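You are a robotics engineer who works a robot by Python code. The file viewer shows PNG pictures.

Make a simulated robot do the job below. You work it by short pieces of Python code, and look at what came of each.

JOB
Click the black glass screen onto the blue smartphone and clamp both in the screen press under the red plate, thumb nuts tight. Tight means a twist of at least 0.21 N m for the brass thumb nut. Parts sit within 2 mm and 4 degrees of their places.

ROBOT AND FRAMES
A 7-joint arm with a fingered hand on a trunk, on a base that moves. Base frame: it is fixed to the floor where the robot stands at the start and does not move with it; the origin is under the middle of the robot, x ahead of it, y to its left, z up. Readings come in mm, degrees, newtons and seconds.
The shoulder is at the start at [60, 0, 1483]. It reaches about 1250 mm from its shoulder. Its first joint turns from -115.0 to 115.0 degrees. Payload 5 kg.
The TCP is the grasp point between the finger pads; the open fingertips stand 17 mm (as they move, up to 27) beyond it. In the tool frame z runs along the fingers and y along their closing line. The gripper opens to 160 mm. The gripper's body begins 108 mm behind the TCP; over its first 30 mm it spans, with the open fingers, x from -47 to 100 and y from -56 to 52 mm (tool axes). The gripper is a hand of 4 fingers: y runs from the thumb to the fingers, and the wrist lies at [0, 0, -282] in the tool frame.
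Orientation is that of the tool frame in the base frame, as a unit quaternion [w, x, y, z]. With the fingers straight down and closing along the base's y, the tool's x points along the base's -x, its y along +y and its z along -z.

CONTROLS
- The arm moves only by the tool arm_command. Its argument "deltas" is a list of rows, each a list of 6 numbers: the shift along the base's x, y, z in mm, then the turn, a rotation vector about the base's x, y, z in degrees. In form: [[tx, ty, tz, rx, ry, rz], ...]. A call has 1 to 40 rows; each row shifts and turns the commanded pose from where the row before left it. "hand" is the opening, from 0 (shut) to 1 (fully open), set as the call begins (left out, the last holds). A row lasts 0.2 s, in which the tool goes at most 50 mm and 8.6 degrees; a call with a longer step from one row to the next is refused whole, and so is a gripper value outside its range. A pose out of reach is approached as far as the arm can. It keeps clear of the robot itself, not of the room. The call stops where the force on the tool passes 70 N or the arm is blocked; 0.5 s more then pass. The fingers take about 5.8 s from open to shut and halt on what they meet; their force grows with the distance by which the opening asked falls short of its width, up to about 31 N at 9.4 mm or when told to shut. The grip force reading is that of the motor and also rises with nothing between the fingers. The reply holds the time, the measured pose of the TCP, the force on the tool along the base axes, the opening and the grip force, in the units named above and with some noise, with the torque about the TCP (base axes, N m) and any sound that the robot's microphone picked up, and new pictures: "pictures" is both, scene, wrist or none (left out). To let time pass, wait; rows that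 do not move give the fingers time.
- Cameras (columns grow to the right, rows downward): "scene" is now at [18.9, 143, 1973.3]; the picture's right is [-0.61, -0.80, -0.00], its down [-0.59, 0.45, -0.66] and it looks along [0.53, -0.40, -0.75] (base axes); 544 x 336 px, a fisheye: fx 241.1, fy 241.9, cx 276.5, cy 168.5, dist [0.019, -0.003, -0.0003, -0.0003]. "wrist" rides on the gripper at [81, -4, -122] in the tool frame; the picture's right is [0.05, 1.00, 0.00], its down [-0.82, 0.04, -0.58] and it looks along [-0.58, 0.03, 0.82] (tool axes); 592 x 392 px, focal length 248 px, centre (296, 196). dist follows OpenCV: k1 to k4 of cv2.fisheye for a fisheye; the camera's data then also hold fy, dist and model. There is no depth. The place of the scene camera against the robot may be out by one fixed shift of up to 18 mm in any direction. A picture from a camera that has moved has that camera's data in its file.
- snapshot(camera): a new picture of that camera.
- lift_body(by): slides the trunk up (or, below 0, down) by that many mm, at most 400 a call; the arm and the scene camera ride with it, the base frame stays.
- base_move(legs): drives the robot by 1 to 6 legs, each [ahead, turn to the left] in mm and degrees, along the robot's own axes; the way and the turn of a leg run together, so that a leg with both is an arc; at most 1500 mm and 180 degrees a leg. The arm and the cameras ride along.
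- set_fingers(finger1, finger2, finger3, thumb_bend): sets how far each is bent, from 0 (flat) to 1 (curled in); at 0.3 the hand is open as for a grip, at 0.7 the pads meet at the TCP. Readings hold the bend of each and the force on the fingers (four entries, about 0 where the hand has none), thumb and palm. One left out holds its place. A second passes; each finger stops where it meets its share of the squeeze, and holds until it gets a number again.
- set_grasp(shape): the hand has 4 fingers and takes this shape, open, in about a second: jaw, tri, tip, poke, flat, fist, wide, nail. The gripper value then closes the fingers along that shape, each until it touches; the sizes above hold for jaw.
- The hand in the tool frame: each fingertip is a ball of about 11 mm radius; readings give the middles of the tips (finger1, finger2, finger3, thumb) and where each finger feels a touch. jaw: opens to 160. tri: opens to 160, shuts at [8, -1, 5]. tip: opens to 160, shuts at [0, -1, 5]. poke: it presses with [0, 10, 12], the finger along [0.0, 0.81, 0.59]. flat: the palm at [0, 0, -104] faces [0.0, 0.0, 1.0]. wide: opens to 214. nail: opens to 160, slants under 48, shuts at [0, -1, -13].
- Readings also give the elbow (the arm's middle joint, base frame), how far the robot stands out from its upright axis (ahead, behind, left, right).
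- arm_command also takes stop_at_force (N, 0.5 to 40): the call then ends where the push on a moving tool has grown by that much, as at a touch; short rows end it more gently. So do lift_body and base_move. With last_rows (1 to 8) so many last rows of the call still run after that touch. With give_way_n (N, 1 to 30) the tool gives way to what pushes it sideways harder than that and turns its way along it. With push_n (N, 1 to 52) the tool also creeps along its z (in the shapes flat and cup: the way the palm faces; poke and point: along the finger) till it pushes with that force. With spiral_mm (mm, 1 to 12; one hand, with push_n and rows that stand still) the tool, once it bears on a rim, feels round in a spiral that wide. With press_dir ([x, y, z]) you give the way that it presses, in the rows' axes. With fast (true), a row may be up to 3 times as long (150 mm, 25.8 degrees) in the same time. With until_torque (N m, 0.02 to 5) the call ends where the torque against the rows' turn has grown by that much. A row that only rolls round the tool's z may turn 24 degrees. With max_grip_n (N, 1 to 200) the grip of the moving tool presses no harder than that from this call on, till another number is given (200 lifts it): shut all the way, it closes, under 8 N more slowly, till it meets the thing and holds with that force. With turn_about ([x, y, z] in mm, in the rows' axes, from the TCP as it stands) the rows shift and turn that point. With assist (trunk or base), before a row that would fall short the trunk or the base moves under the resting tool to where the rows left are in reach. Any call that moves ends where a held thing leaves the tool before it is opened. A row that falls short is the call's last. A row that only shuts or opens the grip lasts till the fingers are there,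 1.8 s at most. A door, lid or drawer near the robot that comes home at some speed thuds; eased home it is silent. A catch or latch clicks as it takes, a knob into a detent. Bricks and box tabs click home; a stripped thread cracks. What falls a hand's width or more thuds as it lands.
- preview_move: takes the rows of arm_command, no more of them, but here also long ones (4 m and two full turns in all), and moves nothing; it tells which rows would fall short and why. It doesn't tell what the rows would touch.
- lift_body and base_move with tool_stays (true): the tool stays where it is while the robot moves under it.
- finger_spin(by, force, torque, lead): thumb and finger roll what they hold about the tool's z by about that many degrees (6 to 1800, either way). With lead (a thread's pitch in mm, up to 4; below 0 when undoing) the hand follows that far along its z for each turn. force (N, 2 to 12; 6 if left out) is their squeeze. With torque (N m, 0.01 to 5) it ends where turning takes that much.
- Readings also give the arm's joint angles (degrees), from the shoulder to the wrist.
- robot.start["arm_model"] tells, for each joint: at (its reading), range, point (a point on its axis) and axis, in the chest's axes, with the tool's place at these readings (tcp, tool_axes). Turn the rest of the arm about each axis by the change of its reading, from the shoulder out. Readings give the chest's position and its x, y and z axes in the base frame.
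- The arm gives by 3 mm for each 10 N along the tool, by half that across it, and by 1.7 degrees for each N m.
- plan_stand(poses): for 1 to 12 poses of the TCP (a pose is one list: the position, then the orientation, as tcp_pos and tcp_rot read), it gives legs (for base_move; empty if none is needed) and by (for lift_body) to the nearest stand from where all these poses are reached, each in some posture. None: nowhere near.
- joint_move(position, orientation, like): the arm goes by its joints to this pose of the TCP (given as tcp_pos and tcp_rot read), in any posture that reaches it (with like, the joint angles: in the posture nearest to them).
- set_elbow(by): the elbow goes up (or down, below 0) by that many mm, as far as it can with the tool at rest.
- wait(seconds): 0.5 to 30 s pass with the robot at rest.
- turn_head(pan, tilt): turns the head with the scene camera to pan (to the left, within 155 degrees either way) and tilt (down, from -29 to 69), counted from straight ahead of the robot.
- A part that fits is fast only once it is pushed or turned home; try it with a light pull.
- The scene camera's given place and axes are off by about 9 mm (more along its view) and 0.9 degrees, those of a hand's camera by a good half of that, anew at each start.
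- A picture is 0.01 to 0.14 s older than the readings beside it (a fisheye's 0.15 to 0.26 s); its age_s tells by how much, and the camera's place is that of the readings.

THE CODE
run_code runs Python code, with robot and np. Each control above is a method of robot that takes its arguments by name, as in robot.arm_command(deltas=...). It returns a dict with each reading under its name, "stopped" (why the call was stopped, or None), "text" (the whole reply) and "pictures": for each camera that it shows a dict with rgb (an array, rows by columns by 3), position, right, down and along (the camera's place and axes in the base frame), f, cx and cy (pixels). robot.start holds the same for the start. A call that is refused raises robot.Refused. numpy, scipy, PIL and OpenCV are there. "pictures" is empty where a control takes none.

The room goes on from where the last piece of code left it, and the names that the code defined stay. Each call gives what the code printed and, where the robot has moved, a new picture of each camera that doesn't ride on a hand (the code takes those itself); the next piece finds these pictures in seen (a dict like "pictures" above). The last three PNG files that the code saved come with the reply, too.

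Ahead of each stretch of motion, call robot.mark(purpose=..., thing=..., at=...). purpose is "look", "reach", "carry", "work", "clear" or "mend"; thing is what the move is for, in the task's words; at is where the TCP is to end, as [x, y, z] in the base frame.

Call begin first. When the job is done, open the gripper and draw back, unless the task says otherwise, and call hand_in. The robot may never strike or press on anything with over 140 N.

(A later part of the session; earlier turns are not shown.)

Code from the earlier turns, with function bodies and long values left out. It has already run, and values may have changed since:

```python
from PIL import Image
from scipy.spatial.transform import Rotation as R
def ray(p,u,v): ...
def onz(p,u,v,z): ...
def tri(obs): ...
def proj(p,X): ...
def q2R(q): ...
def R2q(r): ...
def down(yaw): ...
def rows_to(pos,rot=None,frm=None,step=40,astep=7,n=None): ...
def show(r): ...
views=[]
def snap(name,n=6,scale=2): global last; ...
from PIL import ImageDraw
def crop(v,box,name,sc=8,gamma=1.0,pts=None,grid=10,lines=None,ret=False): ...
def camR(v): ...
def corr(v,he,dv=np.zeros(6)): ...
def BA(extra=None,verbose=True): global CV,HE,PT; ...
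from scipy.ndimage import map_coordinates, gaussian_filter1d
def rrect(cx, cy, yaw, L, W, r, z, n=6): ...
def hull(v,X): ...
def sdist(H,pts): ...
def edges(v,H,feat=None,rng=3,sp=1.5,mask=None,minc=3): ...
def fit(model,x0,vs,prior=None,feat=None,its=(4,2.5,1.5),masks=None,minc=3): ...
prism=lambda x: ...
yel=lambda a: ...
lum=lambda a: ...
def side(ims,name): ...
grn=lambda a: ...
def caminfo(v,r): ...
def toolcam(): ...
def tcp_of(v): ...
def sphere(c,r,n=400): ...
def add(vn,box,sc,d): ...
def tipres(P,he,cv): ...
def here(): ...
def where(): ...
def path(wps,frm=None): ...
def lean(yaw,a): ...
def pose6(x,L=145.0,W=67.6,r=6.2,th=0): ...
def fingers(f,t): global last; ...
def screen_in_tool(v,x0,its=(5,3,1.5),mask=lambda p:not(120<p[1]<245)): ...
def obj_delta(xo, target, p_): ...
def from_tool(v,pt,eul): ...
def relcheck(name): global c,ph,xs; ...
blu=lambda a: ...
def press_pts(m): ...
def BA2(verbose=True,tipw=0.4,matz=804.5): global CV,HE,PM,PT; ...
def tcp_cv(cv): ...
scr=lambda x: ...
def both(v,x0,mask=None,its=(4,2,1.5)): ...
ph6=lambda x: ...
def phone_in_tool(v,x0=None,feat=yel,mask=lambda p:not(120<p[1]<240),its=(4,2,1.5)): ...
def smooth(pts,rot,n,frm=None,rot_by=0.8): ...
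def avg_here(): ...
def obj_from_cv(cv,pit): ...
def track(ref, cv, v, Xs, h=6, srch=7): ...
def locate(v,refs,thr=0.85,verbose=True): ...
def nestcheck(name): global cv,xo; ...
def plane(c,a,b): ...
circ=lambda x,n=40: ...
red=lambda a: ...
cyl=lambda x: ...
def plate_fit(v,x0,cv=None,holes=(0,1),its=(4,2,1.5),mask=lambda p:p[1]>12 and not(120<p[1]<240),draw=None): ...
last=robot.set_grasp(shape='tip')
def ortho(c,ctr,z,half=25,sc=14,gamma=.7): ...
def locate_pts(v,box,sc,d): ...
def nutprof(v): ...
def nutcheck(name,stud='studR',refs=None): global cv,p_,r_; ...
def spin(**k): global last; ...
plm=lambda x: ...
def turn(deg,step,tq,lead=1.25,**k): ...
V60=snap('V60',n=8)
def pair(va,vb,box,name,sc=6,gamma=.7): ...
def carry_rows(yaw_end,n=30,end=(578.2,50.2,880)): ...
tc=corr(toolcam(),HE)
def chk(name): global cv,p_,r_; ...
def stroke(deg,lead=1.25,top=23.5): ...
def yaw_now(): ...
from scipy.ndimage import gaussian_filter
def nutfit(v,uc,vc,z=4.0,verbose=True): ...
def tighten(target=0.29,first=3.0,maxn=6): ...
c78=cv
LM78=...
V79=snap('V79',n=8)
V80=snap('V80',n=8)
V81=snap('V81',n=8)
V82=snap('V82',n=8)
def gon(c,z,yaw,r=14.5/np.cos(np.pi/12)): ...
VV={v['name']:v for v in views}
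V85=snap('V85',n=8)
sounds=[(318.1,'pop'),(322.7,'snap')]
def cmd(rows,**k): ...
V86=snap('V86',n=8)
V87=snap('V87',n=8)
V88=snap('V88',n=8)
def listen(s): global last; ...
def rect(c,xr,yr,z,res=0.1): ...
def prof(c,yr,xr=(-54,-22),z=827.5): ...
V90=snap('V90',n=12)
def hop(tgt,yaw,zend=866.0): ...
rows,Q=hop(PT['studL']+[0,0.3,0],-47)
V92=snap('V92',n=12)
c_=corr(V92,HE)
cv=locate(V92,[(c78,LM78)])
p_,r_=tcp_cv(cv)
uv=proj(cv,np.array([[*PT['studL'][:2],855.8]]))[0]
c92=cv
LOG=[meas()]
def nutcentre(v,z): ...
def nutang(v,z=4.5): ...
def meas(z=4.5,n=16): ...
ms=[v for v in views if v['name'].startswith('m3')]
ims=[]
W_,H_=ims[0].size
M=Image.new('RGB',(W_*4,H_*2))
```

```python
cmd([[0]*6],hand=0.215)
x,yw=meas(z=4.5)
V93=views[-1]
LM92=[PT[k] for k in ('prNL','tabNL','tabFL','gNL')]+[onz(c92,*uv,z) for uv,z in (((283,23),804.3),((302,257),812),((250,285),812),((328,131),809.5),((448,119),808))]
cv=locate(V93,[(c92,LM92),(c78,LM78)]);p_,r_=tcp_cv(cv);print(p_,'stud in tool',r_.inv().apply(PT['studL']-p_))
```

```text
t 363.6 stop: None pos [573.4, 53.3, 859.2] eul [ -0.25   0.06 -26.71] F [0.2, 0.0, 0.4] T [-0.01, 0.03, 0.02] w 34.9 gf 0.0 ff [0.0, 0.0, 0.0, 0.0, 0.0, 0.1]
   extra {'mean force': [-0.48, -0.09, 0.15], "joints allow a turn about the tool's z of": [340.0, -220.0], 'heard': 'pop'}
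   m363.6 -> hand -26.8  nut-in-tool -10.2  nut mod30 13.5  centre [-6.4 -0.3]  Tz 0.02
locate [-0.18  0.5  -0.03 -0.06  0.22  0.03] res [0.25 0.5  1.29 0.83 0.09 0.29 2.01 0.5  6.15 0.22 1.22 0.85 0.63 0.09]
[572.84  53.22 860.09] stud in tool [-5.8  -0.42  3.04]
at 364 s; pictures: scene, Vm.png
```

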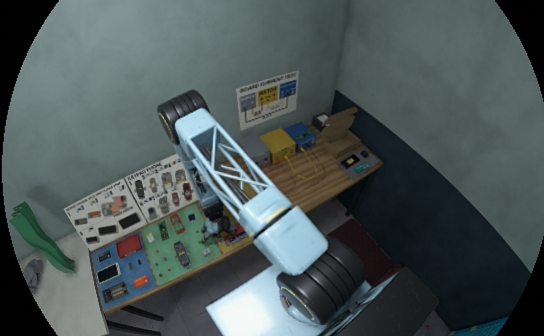

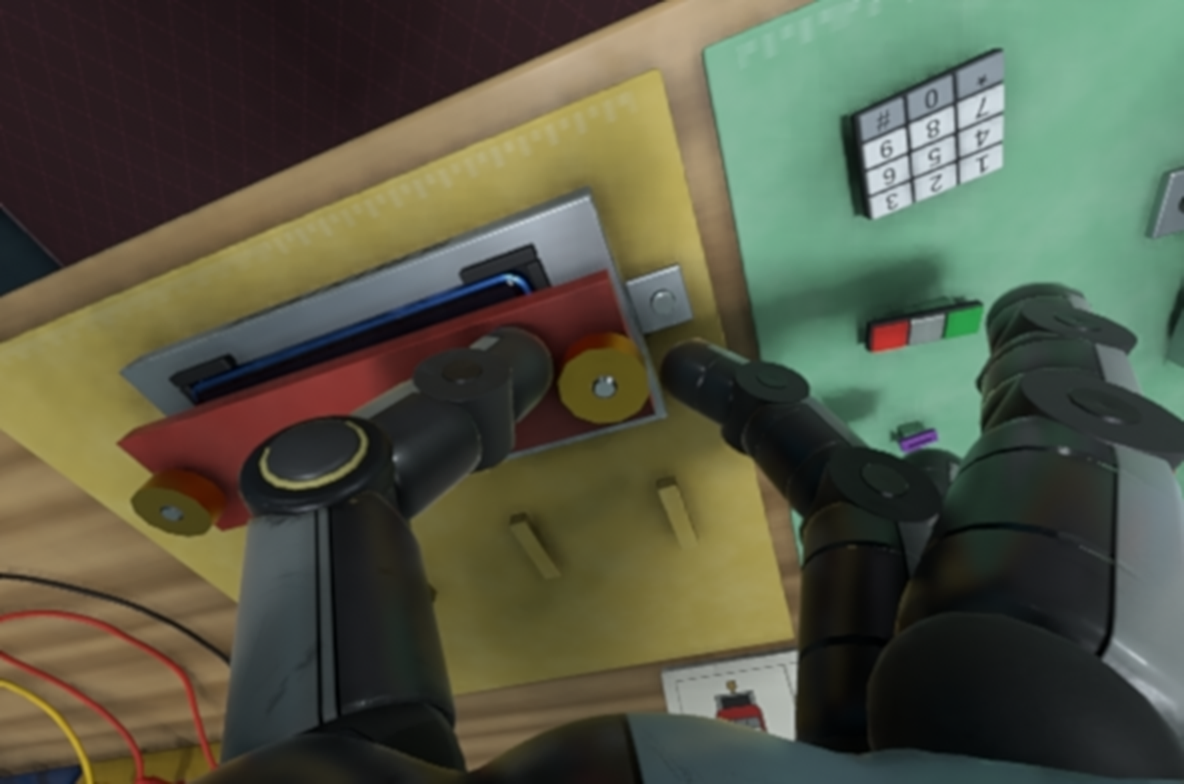

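```python
print(last['text'])
d=(PT['studL']-p_)[:2]*0.75
cmd([[d[0]/2,d[1]/2,-0.1,0,0,4.5]]*2);where()
x,yw=meas(z=4.0)
cv=locate(views[-1],[(c92,LM92),(c78,LM78)]);p_,r_=tcp_cv(cv);print(p_,'stud in tool',r_.inv().apply(PT['studL']-p_))
```

```text
time: 363.6
tcp_pos: [573.4, 53.3, 859.2]
tcp_rot: [-0.001, 0.231, 0.973, -0.002]
ft_force: [0.2, 0.0, 0.4]
mean force: [-0.48, -0.09, 0.15]
ft_torque: [-0.01, 0.03, 0.02]
gripper_width: 34.9
grip_force: 0.0
shape: tip
bend: [0.1, 0.61, 0.1, 0.61]
finger forces: [0.0, 0.0, 0.0, 0.0, 0.0, 0.1]
fingertips: [[31.0, 115.9, -7.3], [0.5, 28.2, 6.6], [-29.4, 115.6, -6.8], [0.4, -29.4, 3.7]]
joint angles: [-5.8, 71.6, 0.2, 110.1, 12.7, -1.5, -70.1]
elbow: [543.3, 47.0, 1600.7]
joints allow a turn about the tool's z of: [340.0, -220.0]
trunk travel left (down, up): [-838.0, 152.0]
robot x, y, heading: [0.5, 0.3, -0.1]
stands out: [668.0, 310.0, 350.0, 350.0]
chest position: [0.5, 0.3, 1486.6]
chest axes: [[1.0, 0.0, -0.0001], [0.0, 1.0, -0.0001], [0.0001, 0.0001, 1.0]]
head pan, tilt: [-37.2, 48.4]
heard: pop
t 364.5 stop: None pos [581.3, 50.2, 859.1] eul [ -0.26   0.19 -16.91] F [0.5, -0.2, 0.7] T [-0.01, -0.01, 0.0] w 34.9 gf 0.0 ff [0.0, 0.1, 0.1, 0.1, 0.0, 0.0]
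   extra {"joints allow a turn about the tool's z of": [350.0, -200.0]}
  TCP [579.48  49.06 861.05] [ -0.24   0.16 -16.92]
   m364.5 -> hand -16.9  nut-in-tool -0.3  nut mod30 13.4  centre [2.5 0.3]  Tz 0.00
locate [ 1.03  0.51 -1.15 -0.09  0.07  0.04] res [0.18 0.31 1.08 0.45 0.18 0.18 2.41 0.21 0.27 0.34 0.13 0.92 0.83 0.44 0.19]
[580.37  49.42 859.83] stud in tool [2.66 0.04 2.81]
at 364 s; pictures: scene, Vm.png
```

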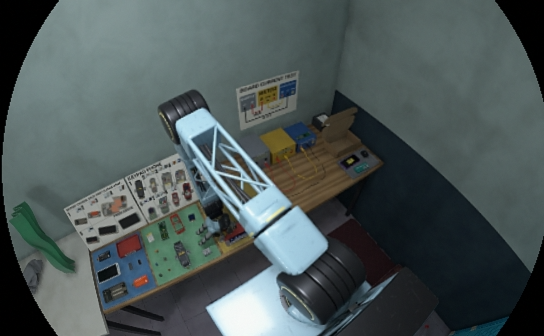

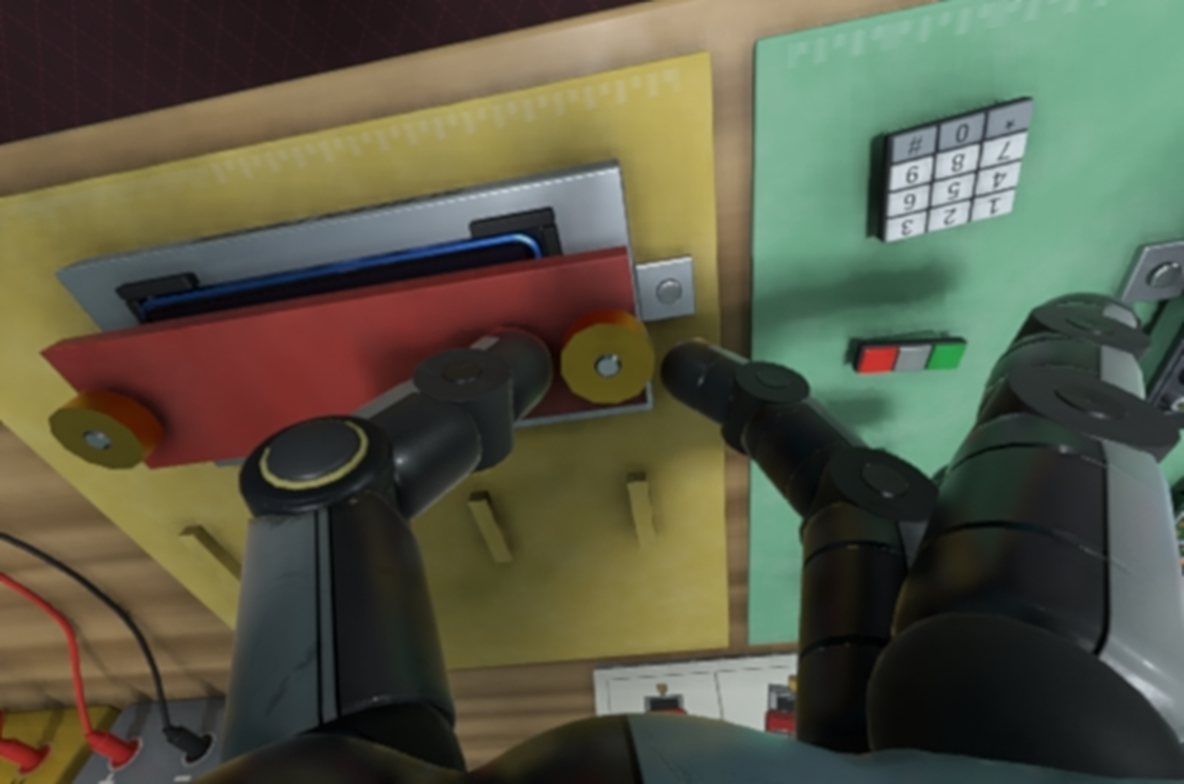

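```python
d=(PT['studL']-p_)[:2]*0.72
cmd([[d[0]/2,d[1]/2,-0.15,0,0,0]]*2);where()
x,yw=meas(z=4.0)
cv=locate(views[-1],[(c92,LM92),(c78,LM78)],verbose=False);p_,r_=tcp_cv(cv);print(p_,'stud in tool',r_.inv().apply(PT['studL']-p_))
```

```text
t 365.2 stop: None pos [578.2, 50.3, 861.0] eul [ -0.24   0.08 -16.91] F [0.1, 0.0, 0.6] T [-0.04, 0.0, -0.01] w 34.9 gf 0.1 ff [0.0, 0.0, 0.0, 0.0, 0.0, 0.1]
   extra {"joints allow a turn about the tool's z of": [350.0, -210.0]}
  TCP [578.83  49.15 860.52] [ -0.29   0.11 -16.98]
   m365.2 -> hand -17.0  nut-in-tool -0.3  nut mod30 13.4  centre [0.9 0.7]  Tz -0.01
[578.54  49.44 860.25] stud in tool [0.91 0.56 3.22]
at 365 s; pictures: scene, Vm.png
```

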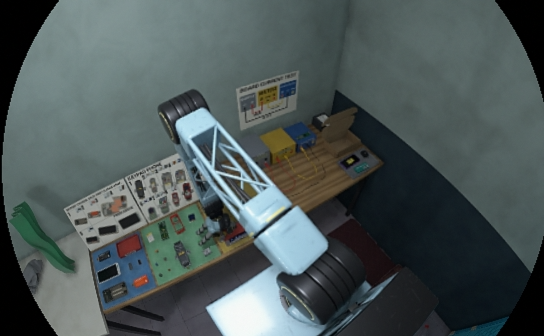

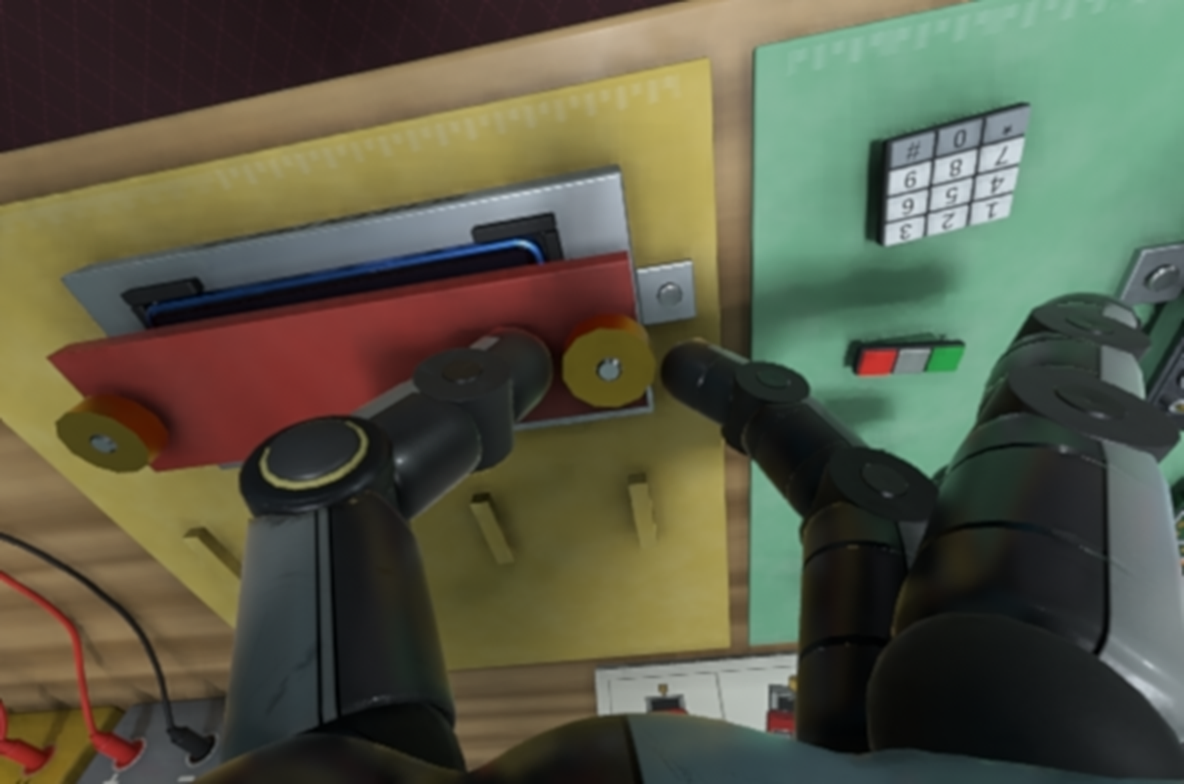

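```python
cmd([[-0.15,0.15,-0.4,0,0,0]]*2+[[0]*6]*3,hand=0,max_grip_n=200);print(last['fingertips'])
if last['grip_force']<25: cmd([[0]*6]*2)
x,yw=meas(z=4.0)
if abs(x[0])<1.6:
    cmd([[0,0,0,0,0,4.0]]*5)
    x,yw=meas(z=4.0)
print(sounds[-4:])
```

```text
t 367.3 stop: None pos [579.7, 51.7, 858.7] eul [ -0.26   0.19 -17.02] F [1.3, -0.2, 0.5] T [0.0, 0.01, -0.05] w 23.4 gf 31.2 ff [0.1, 28.4, 0.0, 0.1, 30.3, 0.0]
   extra {'mean force': [0.22, -0.2, 0.4], 'touch': [None, [-0.5, 15.6, 6.2], None, [-1.2, -14.8, 5.3]], "joints allow a turn about the tool's z of": [350.0, -210.0], 'heard': 'snap'}
[[30.5, 100.0, 2.2], [0.7, 22.0, 6.1], [-30.6, 105.0, -0.3], [-0.1, -23.1, 4.6]]
   m367.3 -> hand -17.2  nut-in-tool -0.9  nut mod30 13.7  centre [0.3 0.7]  Tz -0.05
t 368.7 stop: None pos [579.7, 52.0, 858.8] eul [-0.23  0.    2.41] F [-0.8, -0.3, 0.4] T [0.04, 0.03, -0.16] w 23.4 gf 30.7 ff [0.0, 29.1, 0.0, 0.1, 31.7, 0.0]
   extra {'touch': [None, [0.8, 14.6, 5.9], None, [-0.9, -14.8, 5.0]], "joints allow a turn about the tool's z of": [360.0, -190.0]}
   m368.7 -> hand 2.5  nut-in-tool 2.1  nut mod30 0.4  centre [0.2 0.4]  Tz -0.16
[(348.5, 'pop'), (356.7, 'snap'), (363.6, 'pop'), (367.3, 'snap')]
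at 369 s; pictures: scene, Vm.png
```

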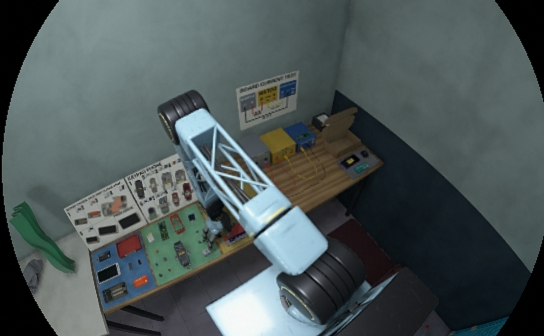

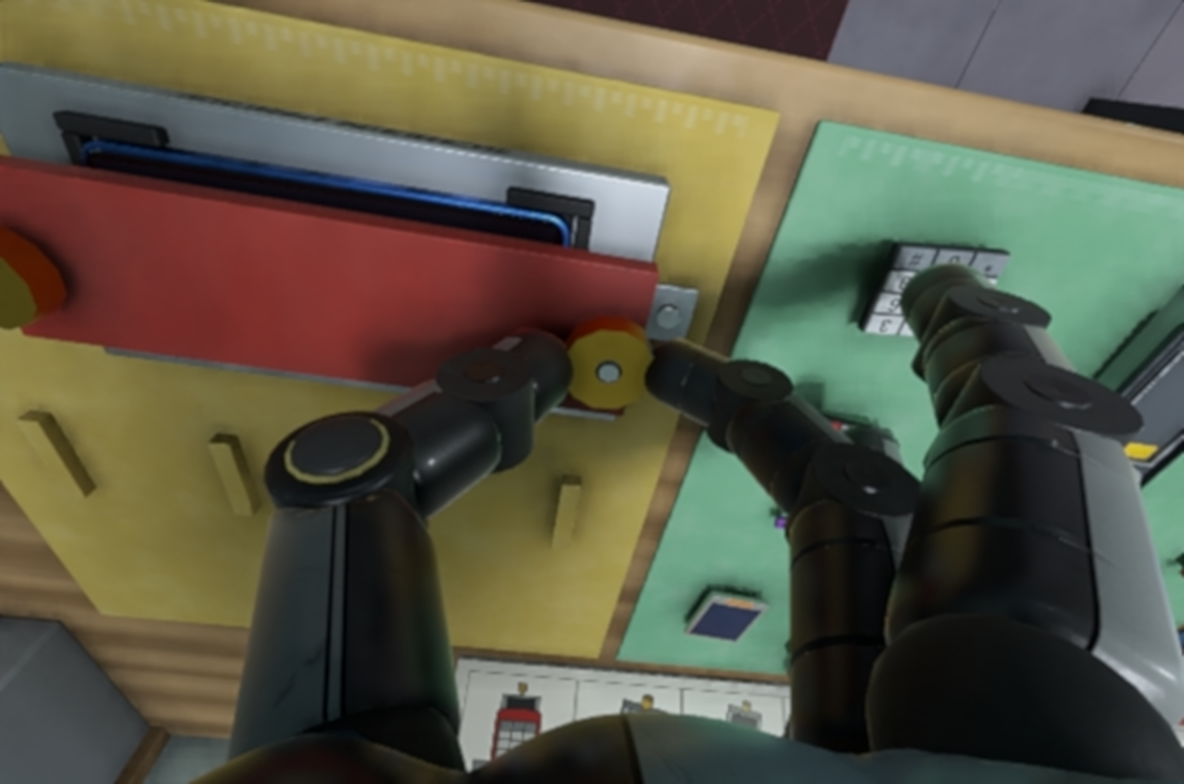

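```python
for i in range(3):
    cmd([[0,0,0,0,0,3.0]]*2)
    x,yw=meas(z=4.0)
    if last['ft_torque'][2]>-0.06: break
print(sounds[-4:])
```

```text
t 369.3 stop: None pos [579.6, 52.0, 858.8] eul [-0.11  0.12  8.49] F [1.3, 2.3, 0.2] T [0.05, 0.0, -0.17] w 23.4 gf 31.2 ff [0.0, 30.1, 0.0, 0.1, 30.4, 0.0]
   extra {'touch': [None, [1.5, 15.6, 5.8], None, [-1.2, -14.9, 5.3]], "joints allow a turn about the tool's z of": [360.0, -170.0]}
   m369.3 -> hand 8.5  nut-in-tool 1.0  nut mod30 7.5  centre [0.1 0.6]  Tz -0.17
t 369.9 stop: None pos [579.6, 52.0, 858.8] eul [ 0.01  0.11 14.48] F [1.4, 2.6, -0.3] T [0.0, 0.01, -0.15] w 23.6 gf 31.0 ff [0.1, 30.4, 0.1, 0.0, 30.6, 0.1]
   extra {'touch': [None, [1.0, 14.1, 6.5], None, [-1.6, -15.6, 5.0]], "joints allow a turn about the tool's z of": [360.0, -180.0]}
   m369.9 -> hand 14.5  nut-in-tool 1.1  nut mod30 13.3  centre [0.1 0.7]  Tz -0.15
t 370.5 stop: None pos [579.6, 52.1, 858.8] eul [ 0.    0.   20.62] F [1.4, 3.4, 0.3] T [0.0, 0.03, -0.16] w 23.6 gf 31.0 ff [0.0, 30.4, 0.0, 0.0, 30.9, 0.0]
   extra {'touch': [None, [0.8, 13.9, 6.1], None, [-1.4, -14.8, 5.2]], "joints allow a turn about the tool's z of": [360.0, -160.0]}
   m370.5 -> hand 20.6  nut-in-tool 1.0  nut mod30 19.7  centre [0.  0.8]  Tz -0.16
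[(348.5, 'pop'), (356.7, 'snap'), (363.6, 'pop'), (367.3, 'snap')]
at 370 s; pictures: scene, Vm.png
```

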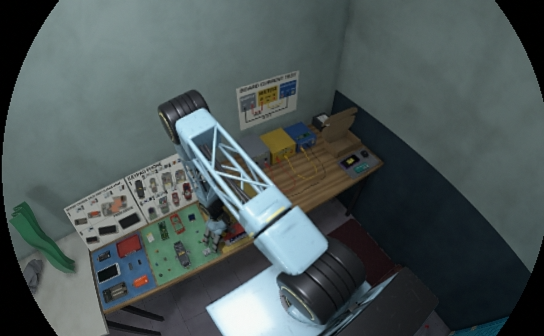

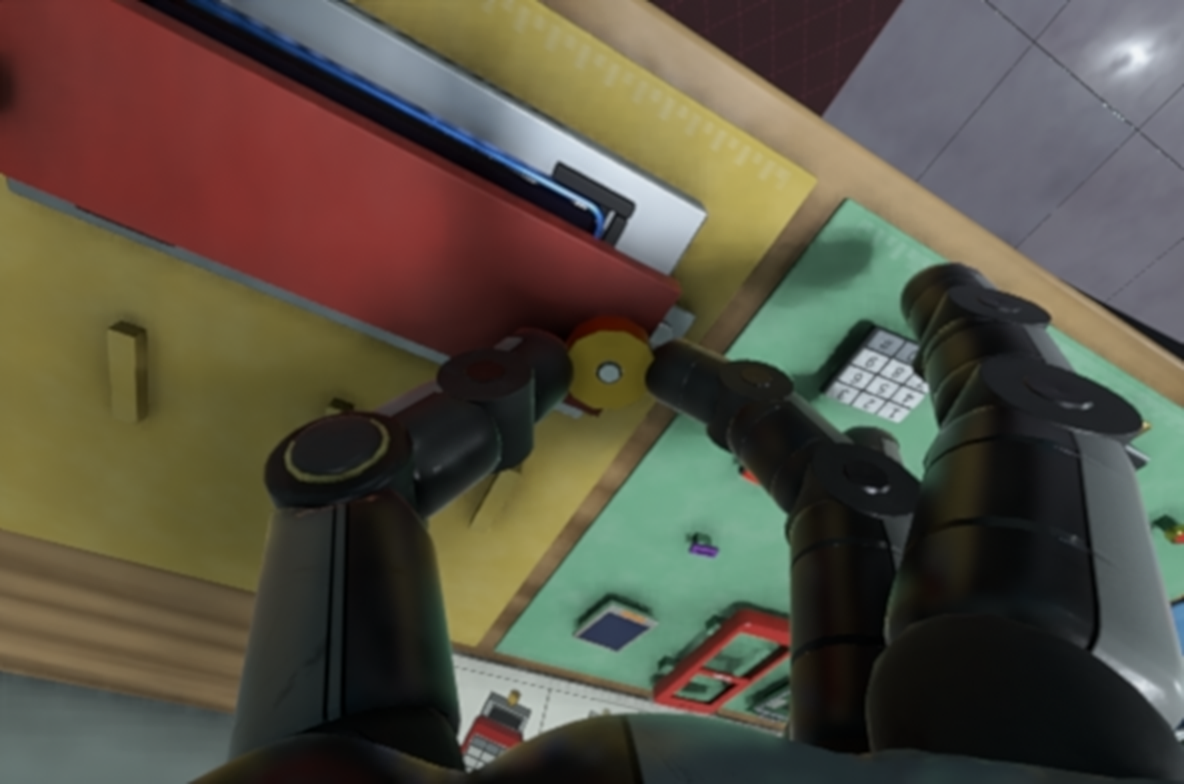

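```python
ims=[]
L=plm([571.3,-41.6,841.4,0,0,-4]);L=np.vstack([L,L[:1]])
def dens(L,n=30): return np.vstack([np.linspace(L[i],L[i+1],n) for i in range(len(L)-1)])
for i,n in enumerate(('v55','v56','v57')):
    v=VV[n];c_=corr(v,HE)
    D=dens(L);D=D[(D-c_['position'])@c_['along']>20]
    P=np.array(list(PT.values()));P=P[(P-c_['position'])@c_['along']>20]
    crop(v,(0,0,592,392),'c%d'%(i+1),sc=2.3,gamma=.7,pts=np.vstack([proj(c_,P),proj(c_,D)]),grid=50)
```

```text
at 370 s; pictures: c1.png, c2.png, c3.png
```

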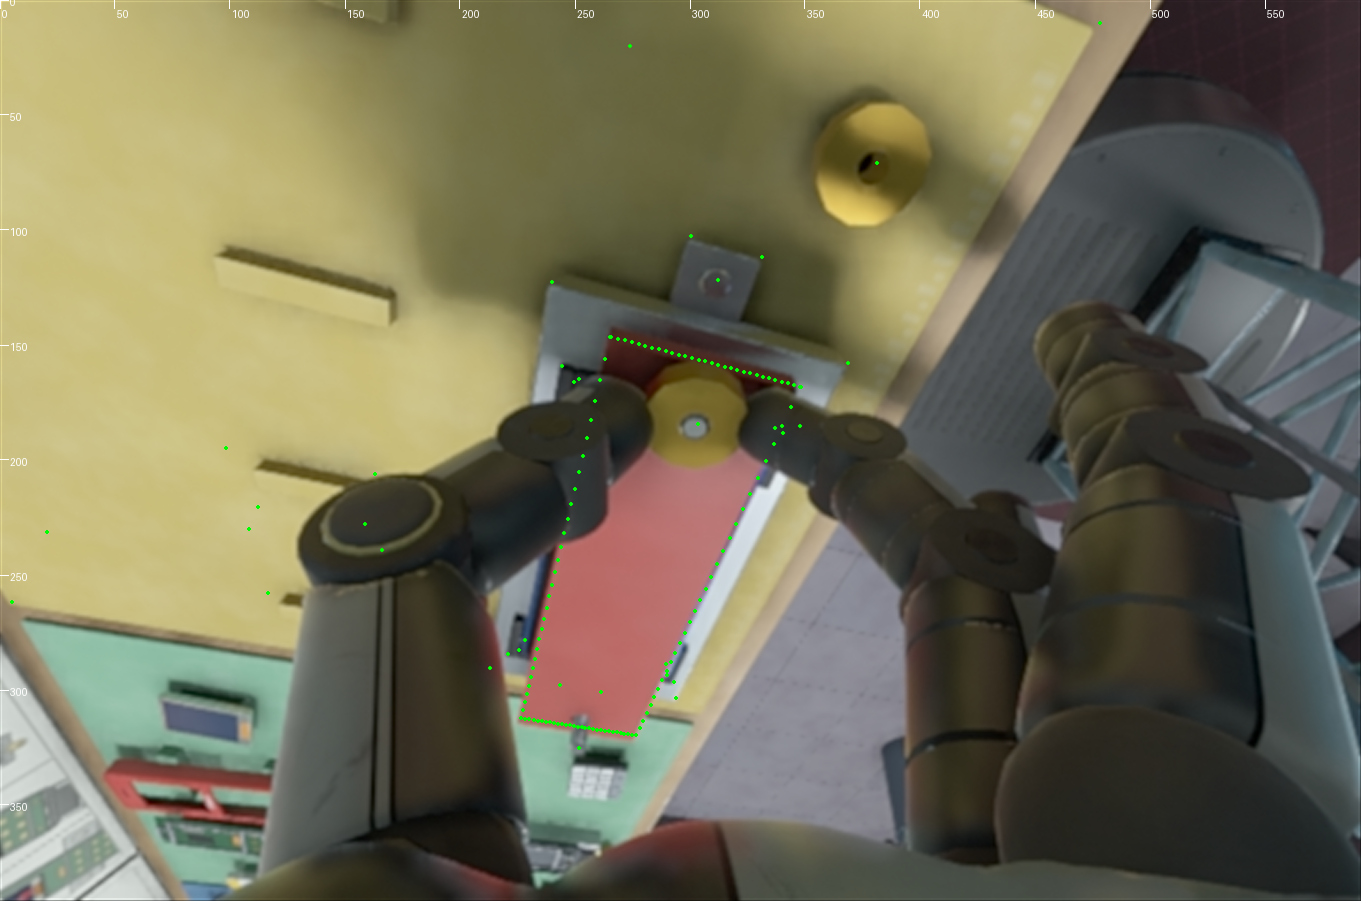

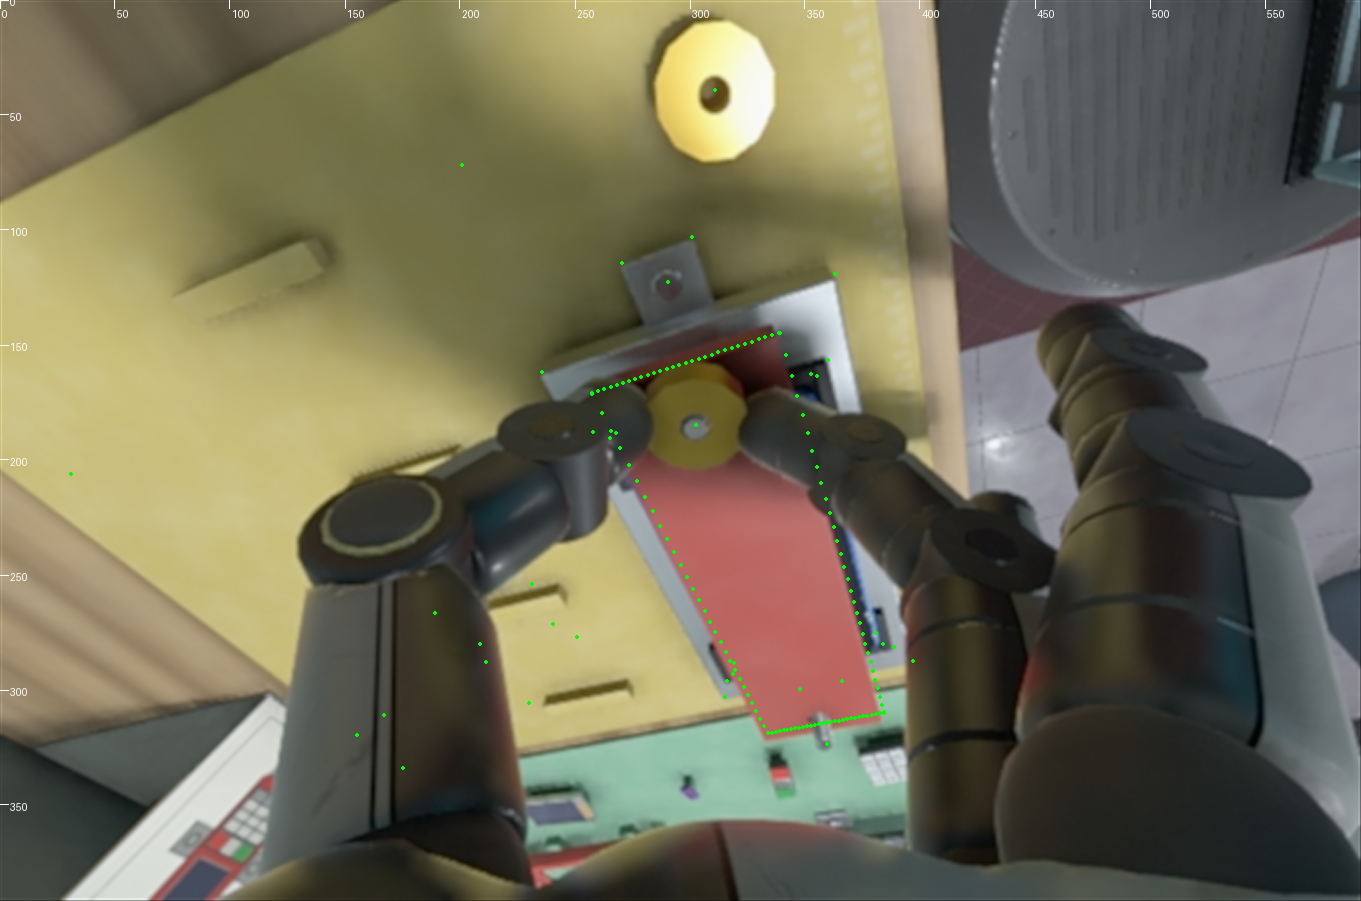

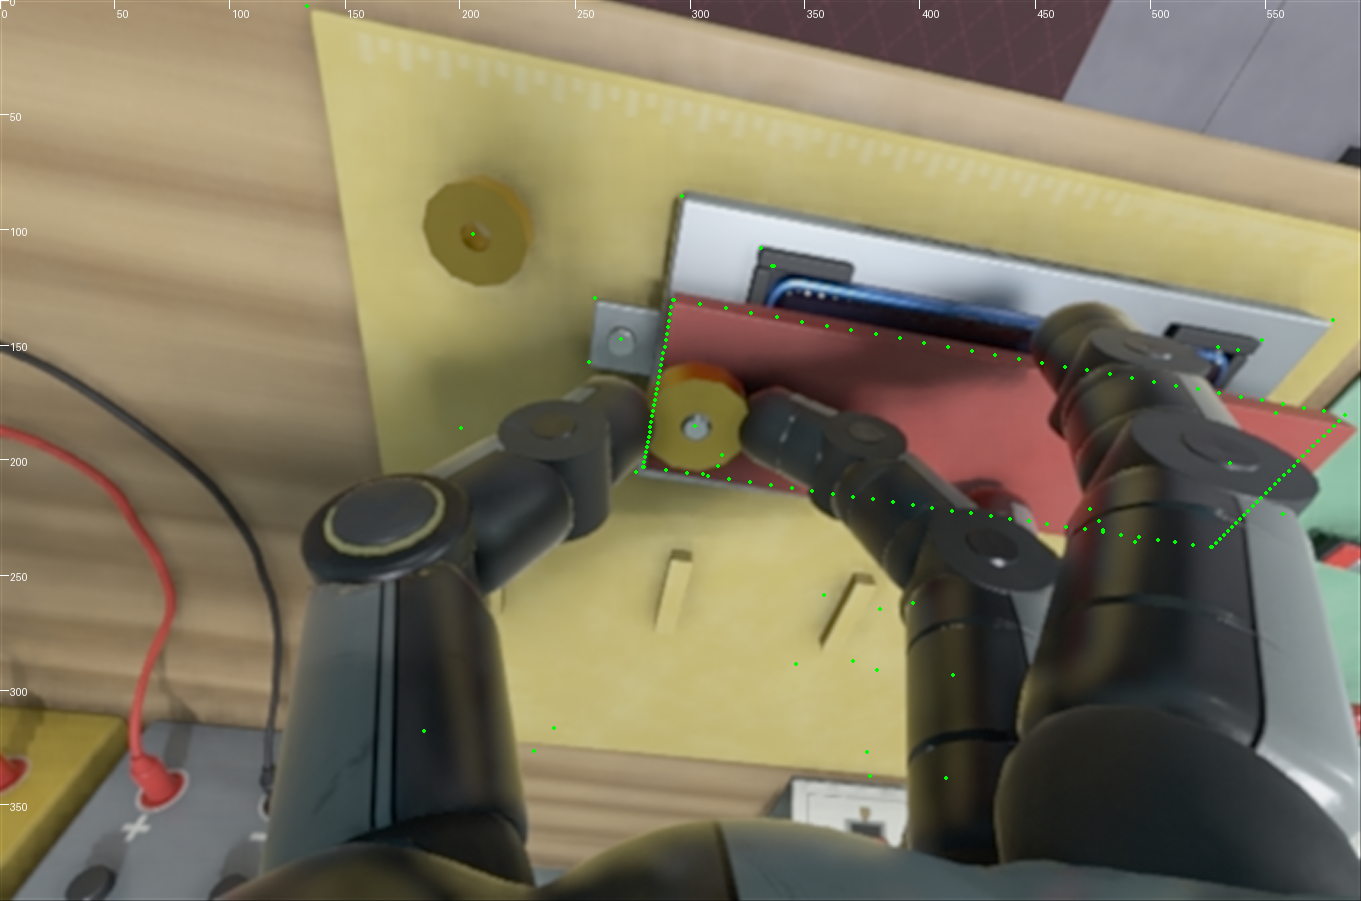

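```python
c55=locate_pts(VV['v55'],(0,0),2.3,{'prFR':(548,287),'prNR':(843,367),'tabFR':(687,240),'tabNR':(758,261),'nutA':(873,167),'gFL':(506,656),'studL':(579,749),'prNL':(673,701),'matNR':(1093,30)})
c56=locate_pts(VV['v56'],(0,0),2.3,{'prFR':(541,376),'prNR':(834,279),'tabFR':(621,268),'tabNR':(691,241),'nutA':(714,94),'gNL':(893,650),'studL':(826,746),'prFL':(725,700)})
c57=locate_pts(VV['v57'],(0,0),2.3,{'prNR':(684,198),'gNR':(762,250),'tabFR':(590,365),'tabNR':(597,301),'nutA':(475,237),'gNL':(1260,344),'prNL':(1331,324),'matNR':(312,10)})
ims=[]
for c,box in ((c55,(205,275,305,335)),(c56,(300,275,400,335)),(c57,(492,135,592,195))):
    pts=[]
    for dz in (0,2,4):
        Lq=plm([571.3,-41.6,841.4+dz,0,0,-4]);pts.append(proj(c,Lq[Lq[:,1]>0]))
    P=np.array([PT[k] for k in ('gNL','gFL','prNL','prFL','studL')])
    ims.append(crop(c,box,'',sc=8,gamma=.7,pts=np.vstack(pts+[proj(c,P)]),ret=True))
M=Image.new('RGB',(800,480*3))
for i,im in enumerate(ims): M.paste(im,(0,480*i))
M.save('c1.png')
```

```text
locate [-0.48 -1.4   0.04 -0.05  0.09  0.01] [0.53 0.61 0.15 0.36 0.84 0.17 1.04 0.7  0.33]
locate [-0.56 -0.93 -0.79  0.03  0.05 -0.01] [0.14 0.39 0.55 0.22 0.56 0.06 0.47 0.31]
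locate [-0.58 -0.57  0.38 -0.04  0.1   0.11] [0.79 0.47 0.44 0.24 0.57 0.32 0.09 0.29]
at 370 s; pictures: c1.png
```

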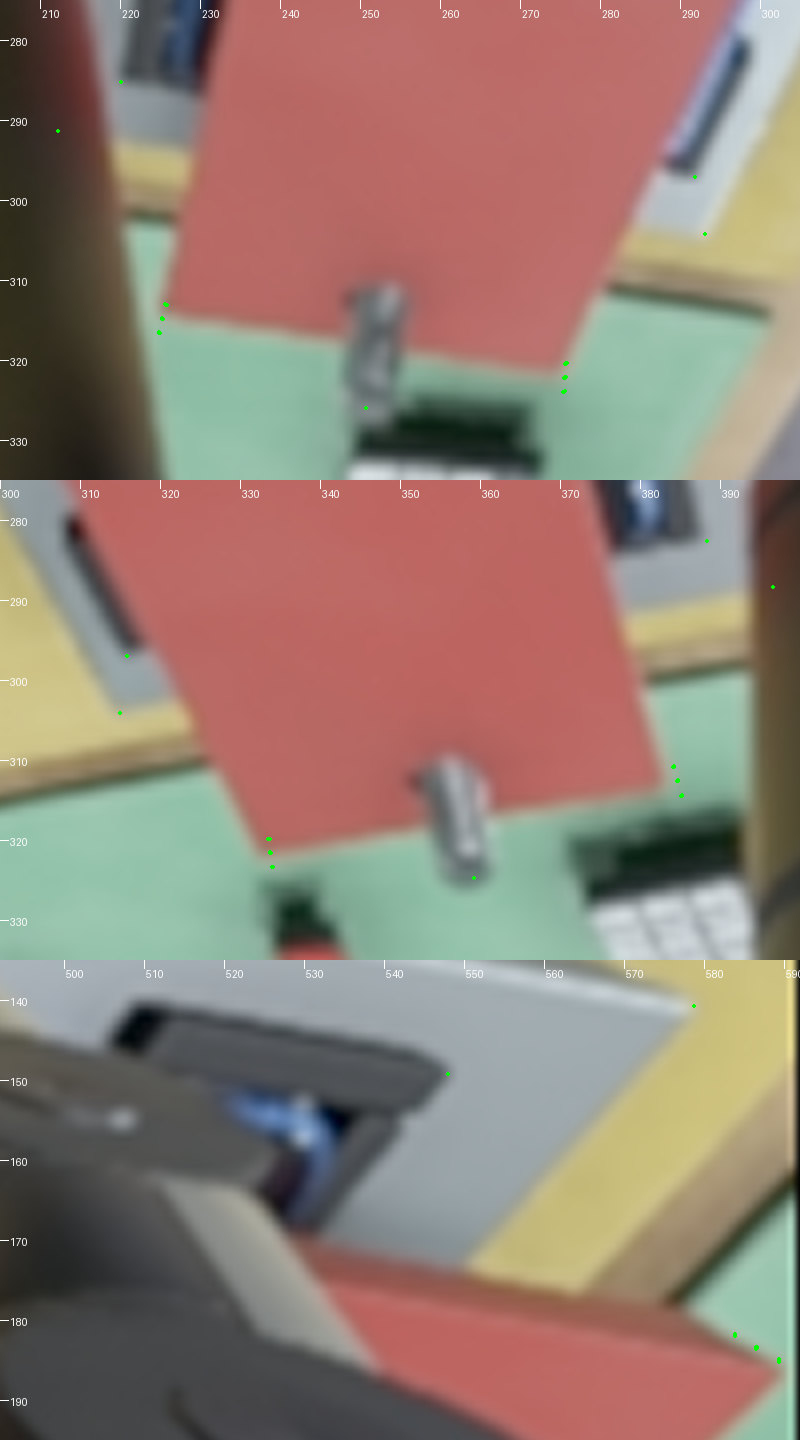

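```python
rows=stroke(-147,top=16)
for r in rows[:4]: r[2]+=0.22
print(robot.preview_move(deltas=rows)['text'])
cmd(rows,until_torque=0.3);where();print(last['joint angles'])
x,yw=meas(z=4.0)
print(sounds[-3:])
```

```text
every row is in reach
fingertips at the last pose, as now bent (base frame): [[589.0, -50.0, 857.0], [575.0, 28.0, 855.0], [530.0, -37.0, 856.0], [584.0, 72.0, 858.0]]
t 373.0 stop: None pos [578.3, 48.5, 860.5] eul [ -0.18  -0.48 168.29] F [-4.3, 4.9, -0.1] T [-0.06, 0.05, -0.05] w 23.1 gf 31.2 ff [0.0, 28.2, 0.0, 0.0, 32.0, 0.0]
   extra {'touch': [None, [-0.6, 13.5, 6.5], None, [0.2, -15.4, 3.7]], "joints allow a turn about the tool's z of": [360.0, -30.0], 'heard': 'pop'}
  TCP [578.02  51.6  860.32] [ -0.26  -0.51 168.27]
[-17.4, 72.9, -12.8, 109.5, -83.2, -12.8, -161.7]
   m373.0 -> hand 168.3  nut-in-tool -1.0  nut mod30 19.3  centre [0. 0.]  Tz -0.05
[(363.6, 'pop'), (367.3, 'snap'), (373.0, 'pop')]
at 373 s; pictures: scene, Vm.png
```

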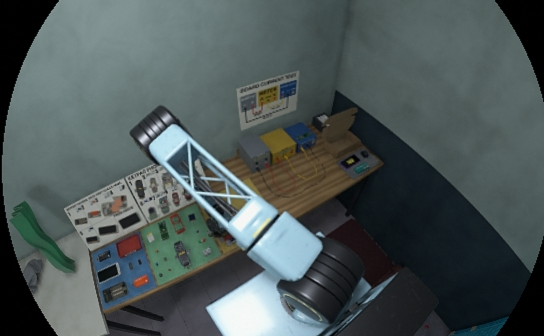

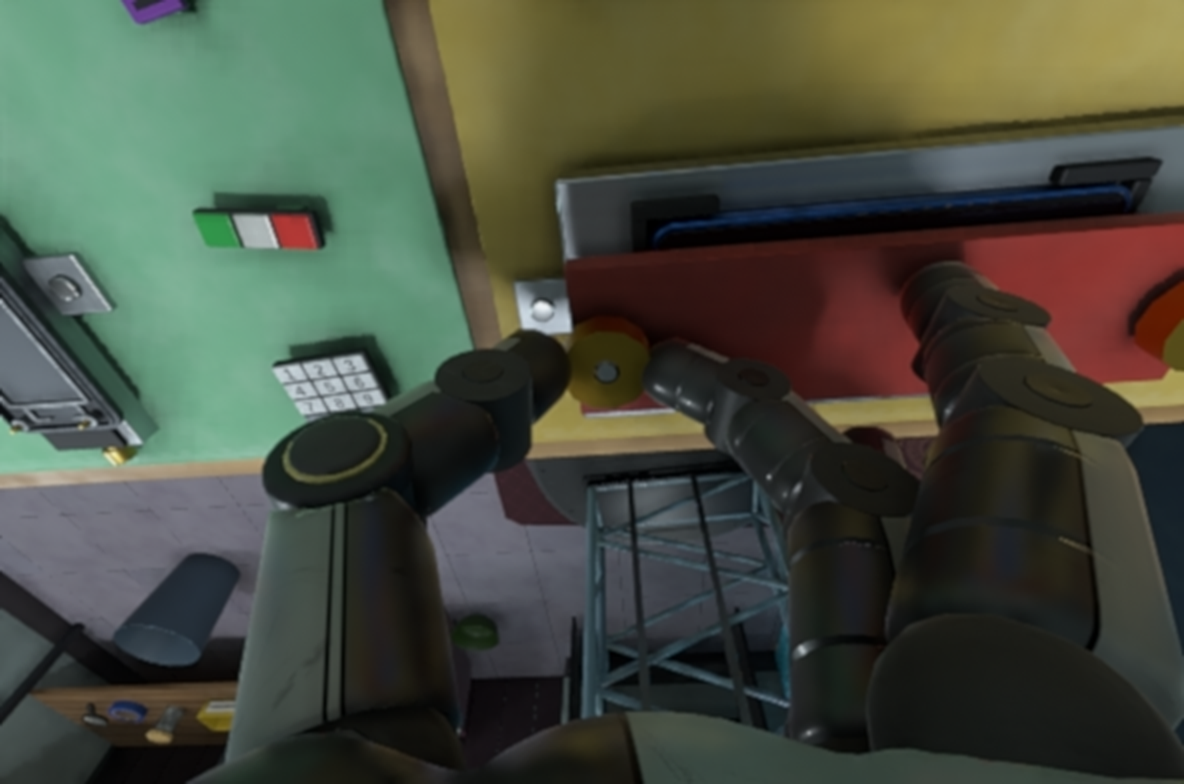

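```python
robot.mark(purpose='mend',thing='first brass thumb nut (even out the clamp)',at=[565.0,-133.4,859.6])
cmd([[0]*6],hand=0.26)
def hop(tgt,yaw,zend=866.0):
    p1,r1=avg_here()
    dz=np.array([4,9,9,5,2,0.5,0,-0.5,-2,-4,-6.5,-7,-4.]);dz[-4:]+=(zend-p1[2]-dz.sum())/4
    S=np.array([0,0,1.5,12,24,30,32,30,25,17,6,0.5,0]);S=S/S.sum()
    Wt=np.array([.3,.8,1,1,1,1,1,1,1,1,1,.8,.3]);Wt=Wt/Wt.sum()
    rv=(down(yaw)*r1.inv()).as_rotvec(degrees=True)
    rows=[list(map(float,np.r_[(np.array(tgt[:2])-p1[:2])*S[i],dz[i],rv*Wt[i]])) for i in range(len(S))]
    Q=np.vstack([p1,p1+np.cumsum(np.array(rows)[:,:3],0)]);A=np.r_[0,np.cumsum(Wt)];tips=np.array(last['fingertips']);mn=1e9
    for i in range(len(rows)):
        for u in np.linspace(0,1,6):
            q=Q[i]+u*(Q[i+1]-Q[i]);r=R.from_rotvec(rv*(A[i]+u*(A[i+1]-A[i])),degrees=True)*r1
            W=q+r.apply(tips)
            for s in ('studR','studL'):
                dr=np.maximum(np.linalg.norm(W[:,:2]-PT[s][:2],axis=1)-15,0);dzz=np.maximum(W[:,2]-857,0);mn=min(mn,(np.hypot(dr,dzz)-[12,12.5,12,14.5]).min())
    print('clearance',round(mn,1),'max row',np.abs(rows).max(0));return rows,mn
rows,mn=hop(PT['studR']+[0.3,0,0],78.5,865)
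if mn>2.5:
    cmd(rows);where();print(last['joint angles'])
    LM55=[PT[k] for k in ('prFR','prNR','tabFR','tabNR','boltR','matNR')]+[onz(c55,*uv,z) for uv,z in (((170,133),812),((96,114),812))]
    LM56=[PT[k] for k in ('prFR','prNR','tabFR','tabNR','gNL')]+[onz(c56,*uv,z) for uv,z in (((137,110),812),((272,299),812))]
    def fixR(z=None):
        global cv,p_,r_
        v=snap('Vm',n=16);v['name']='m%.1f'%last['time'];v['rd']=last
        cv=locate(v,[(c55,LM55),(c56,LM56)],verbose=False);p_,r_=tcp_cv(cv);v['cv']=cv;print(p_,'stud in tool',r_.inv().apply(PT['studR']-p_))
        return nutang(v,p_[2]-855.9)
    fixR()
```

```text
t 375.6 stop: None pos [578.2, 49.0, 860.7] eul [ -0.07  -0.47 168.18] F [-0.4, -0.3, 2.9] T [-0.04, 0.0, 0.06] w 46.1 gf 0.1 ff [0.0, 1.5, 0.1, 0.1, 0.0, 0.1]
   extra {'mean force': [-0.31, 0.26, 0.71], 'touch': [None, [4.6, 34.2, 18.6], None, None], "joints allow a turn about the tool's z of": [360.0, -10.0], 'heard': 'snap'}
clearance 4.4 max row [ 2.3  32.94  9.    0.05  0.02  8.01]
t 378.6 stop: None pos [567.1, -131.8, 865.4] eul [ 0.2   0.43 78.07] F [1.1, 0.1, 0.5] T [0.03, -0.01, -0.04] w 43.3 gf 0.1 ff [0.1, 0.0, 0.1, 0.0, 0.0, 0.0]
   extra {"joints allow a turn about the tool's z of": [360.0, -90.0], 'heard': 'pop'}
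  TCP [ 566.66 -133.68  866.6 ] [ 0.11  0.43 78.03]
[3.3, 72.0, -12.0, 109.6, -84.3, -11.1, -90.9]
[ 566.34 -135.11  866.25] stud in tool [-1.42  1.64  9.22]
   m378.6 -> hand 78.0  nut-in-tool -1.5  nut mod30 19.5  centre [-1.2  1.7]  Tz -0.04
at 379 s; pictures: scene, Vm.png
```

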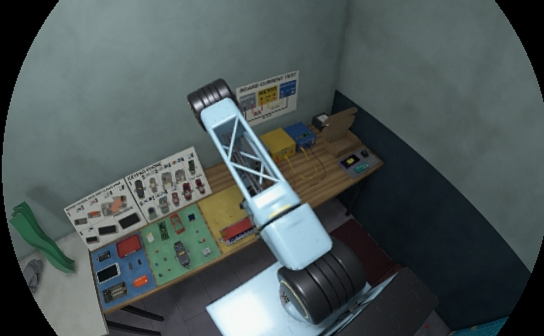

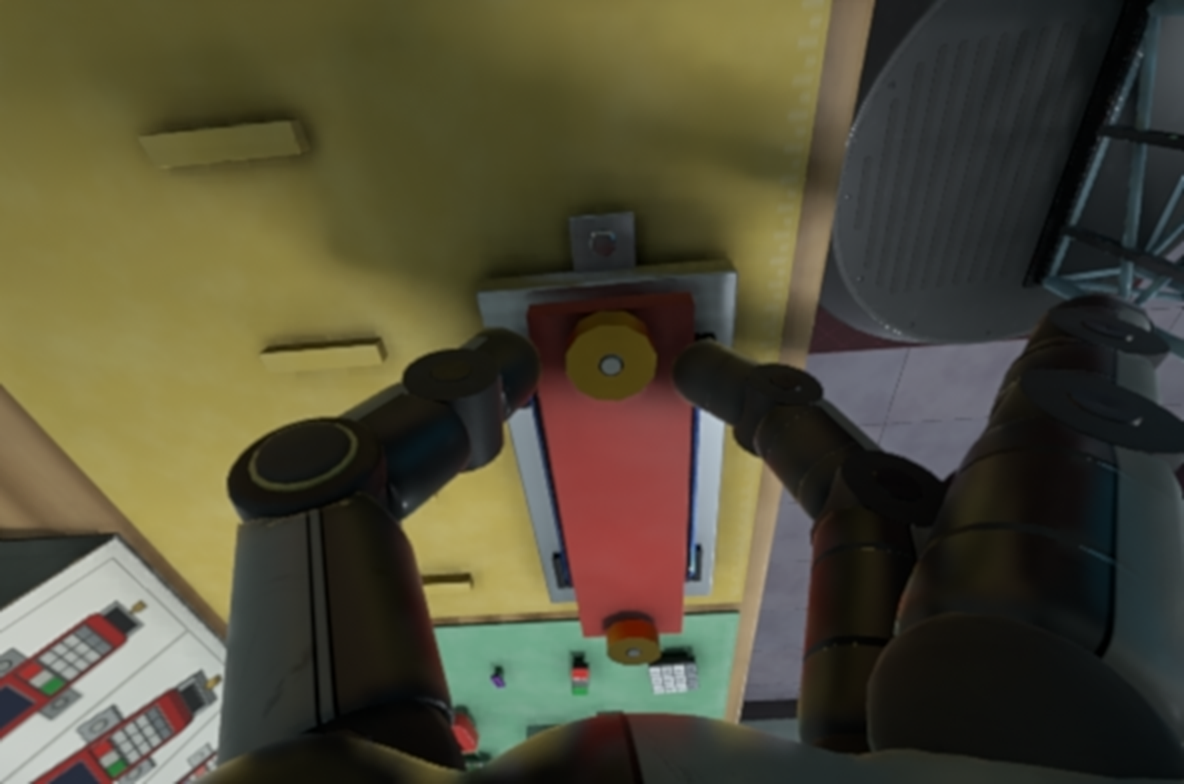

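```python
c93=cv;LM93=[PT[k] for k in ('prFR','prNR','tabFR','tabNR','prNL','prFL')]+[onz(c93,*uv,z) for uv,z in (((148,66),812),((72,70),812),((189,174),812),((233,291),812))]
d=(PT['studR']-p_)[:2]*0.75
cmd([[d[0]*.6,d[1]*.6,-2.0,0,0,0],[d[0]*.4,d[1]*.4,-2.0,0,0,0],[0,0,-1.4,0,0,0],[0,0,-0.8,0,0,0]],hand=0.215,stop_at_force=6);where()
def fixR():
    global cv,p_,r_
    v=snap('Vm',n=16);v['name']='m%.1f'%last['time'];v['rd']=last
    cv=locate(v,[(c93,LM93)],verbose=False);p_,r_=tcp_cv(cv);v['cv']=cv;print('   ',p_,'stud in tool',r_.inv().apply(PT['studR']-p_))
    return nutang(v,p_[2]-855.9)
x,yw=fixR()
```

```text
t 379.9 stop: None pos [566.9, -132.8, 861.3] eul [ 0.13  0.34 78.23] F [0.9, -0.3, 0.2] T [-0.01, -0.02, 0.03] w 34.8 gf 0.2 ff [0.1, 0.0, 0.0, 0.1, 0.1, 0.0]
   extra {"joints allow a turn about the tool's z of": [360.0, -90.0]}
  TCP [ 564.97 -132.53  861.43] [ 0.17  0.49 78.2 ]
    [ 565.17 -134.13  861.8 ] stud in tool [-0.67  0.3   4.77]
   m379.9 -> hand 78.2  nut-in-tool -2.1  nut mod30 20.3  centre [-0.4  0.6]  Tz 0.03
at 380 s; pictures: scene, Vm.png
```

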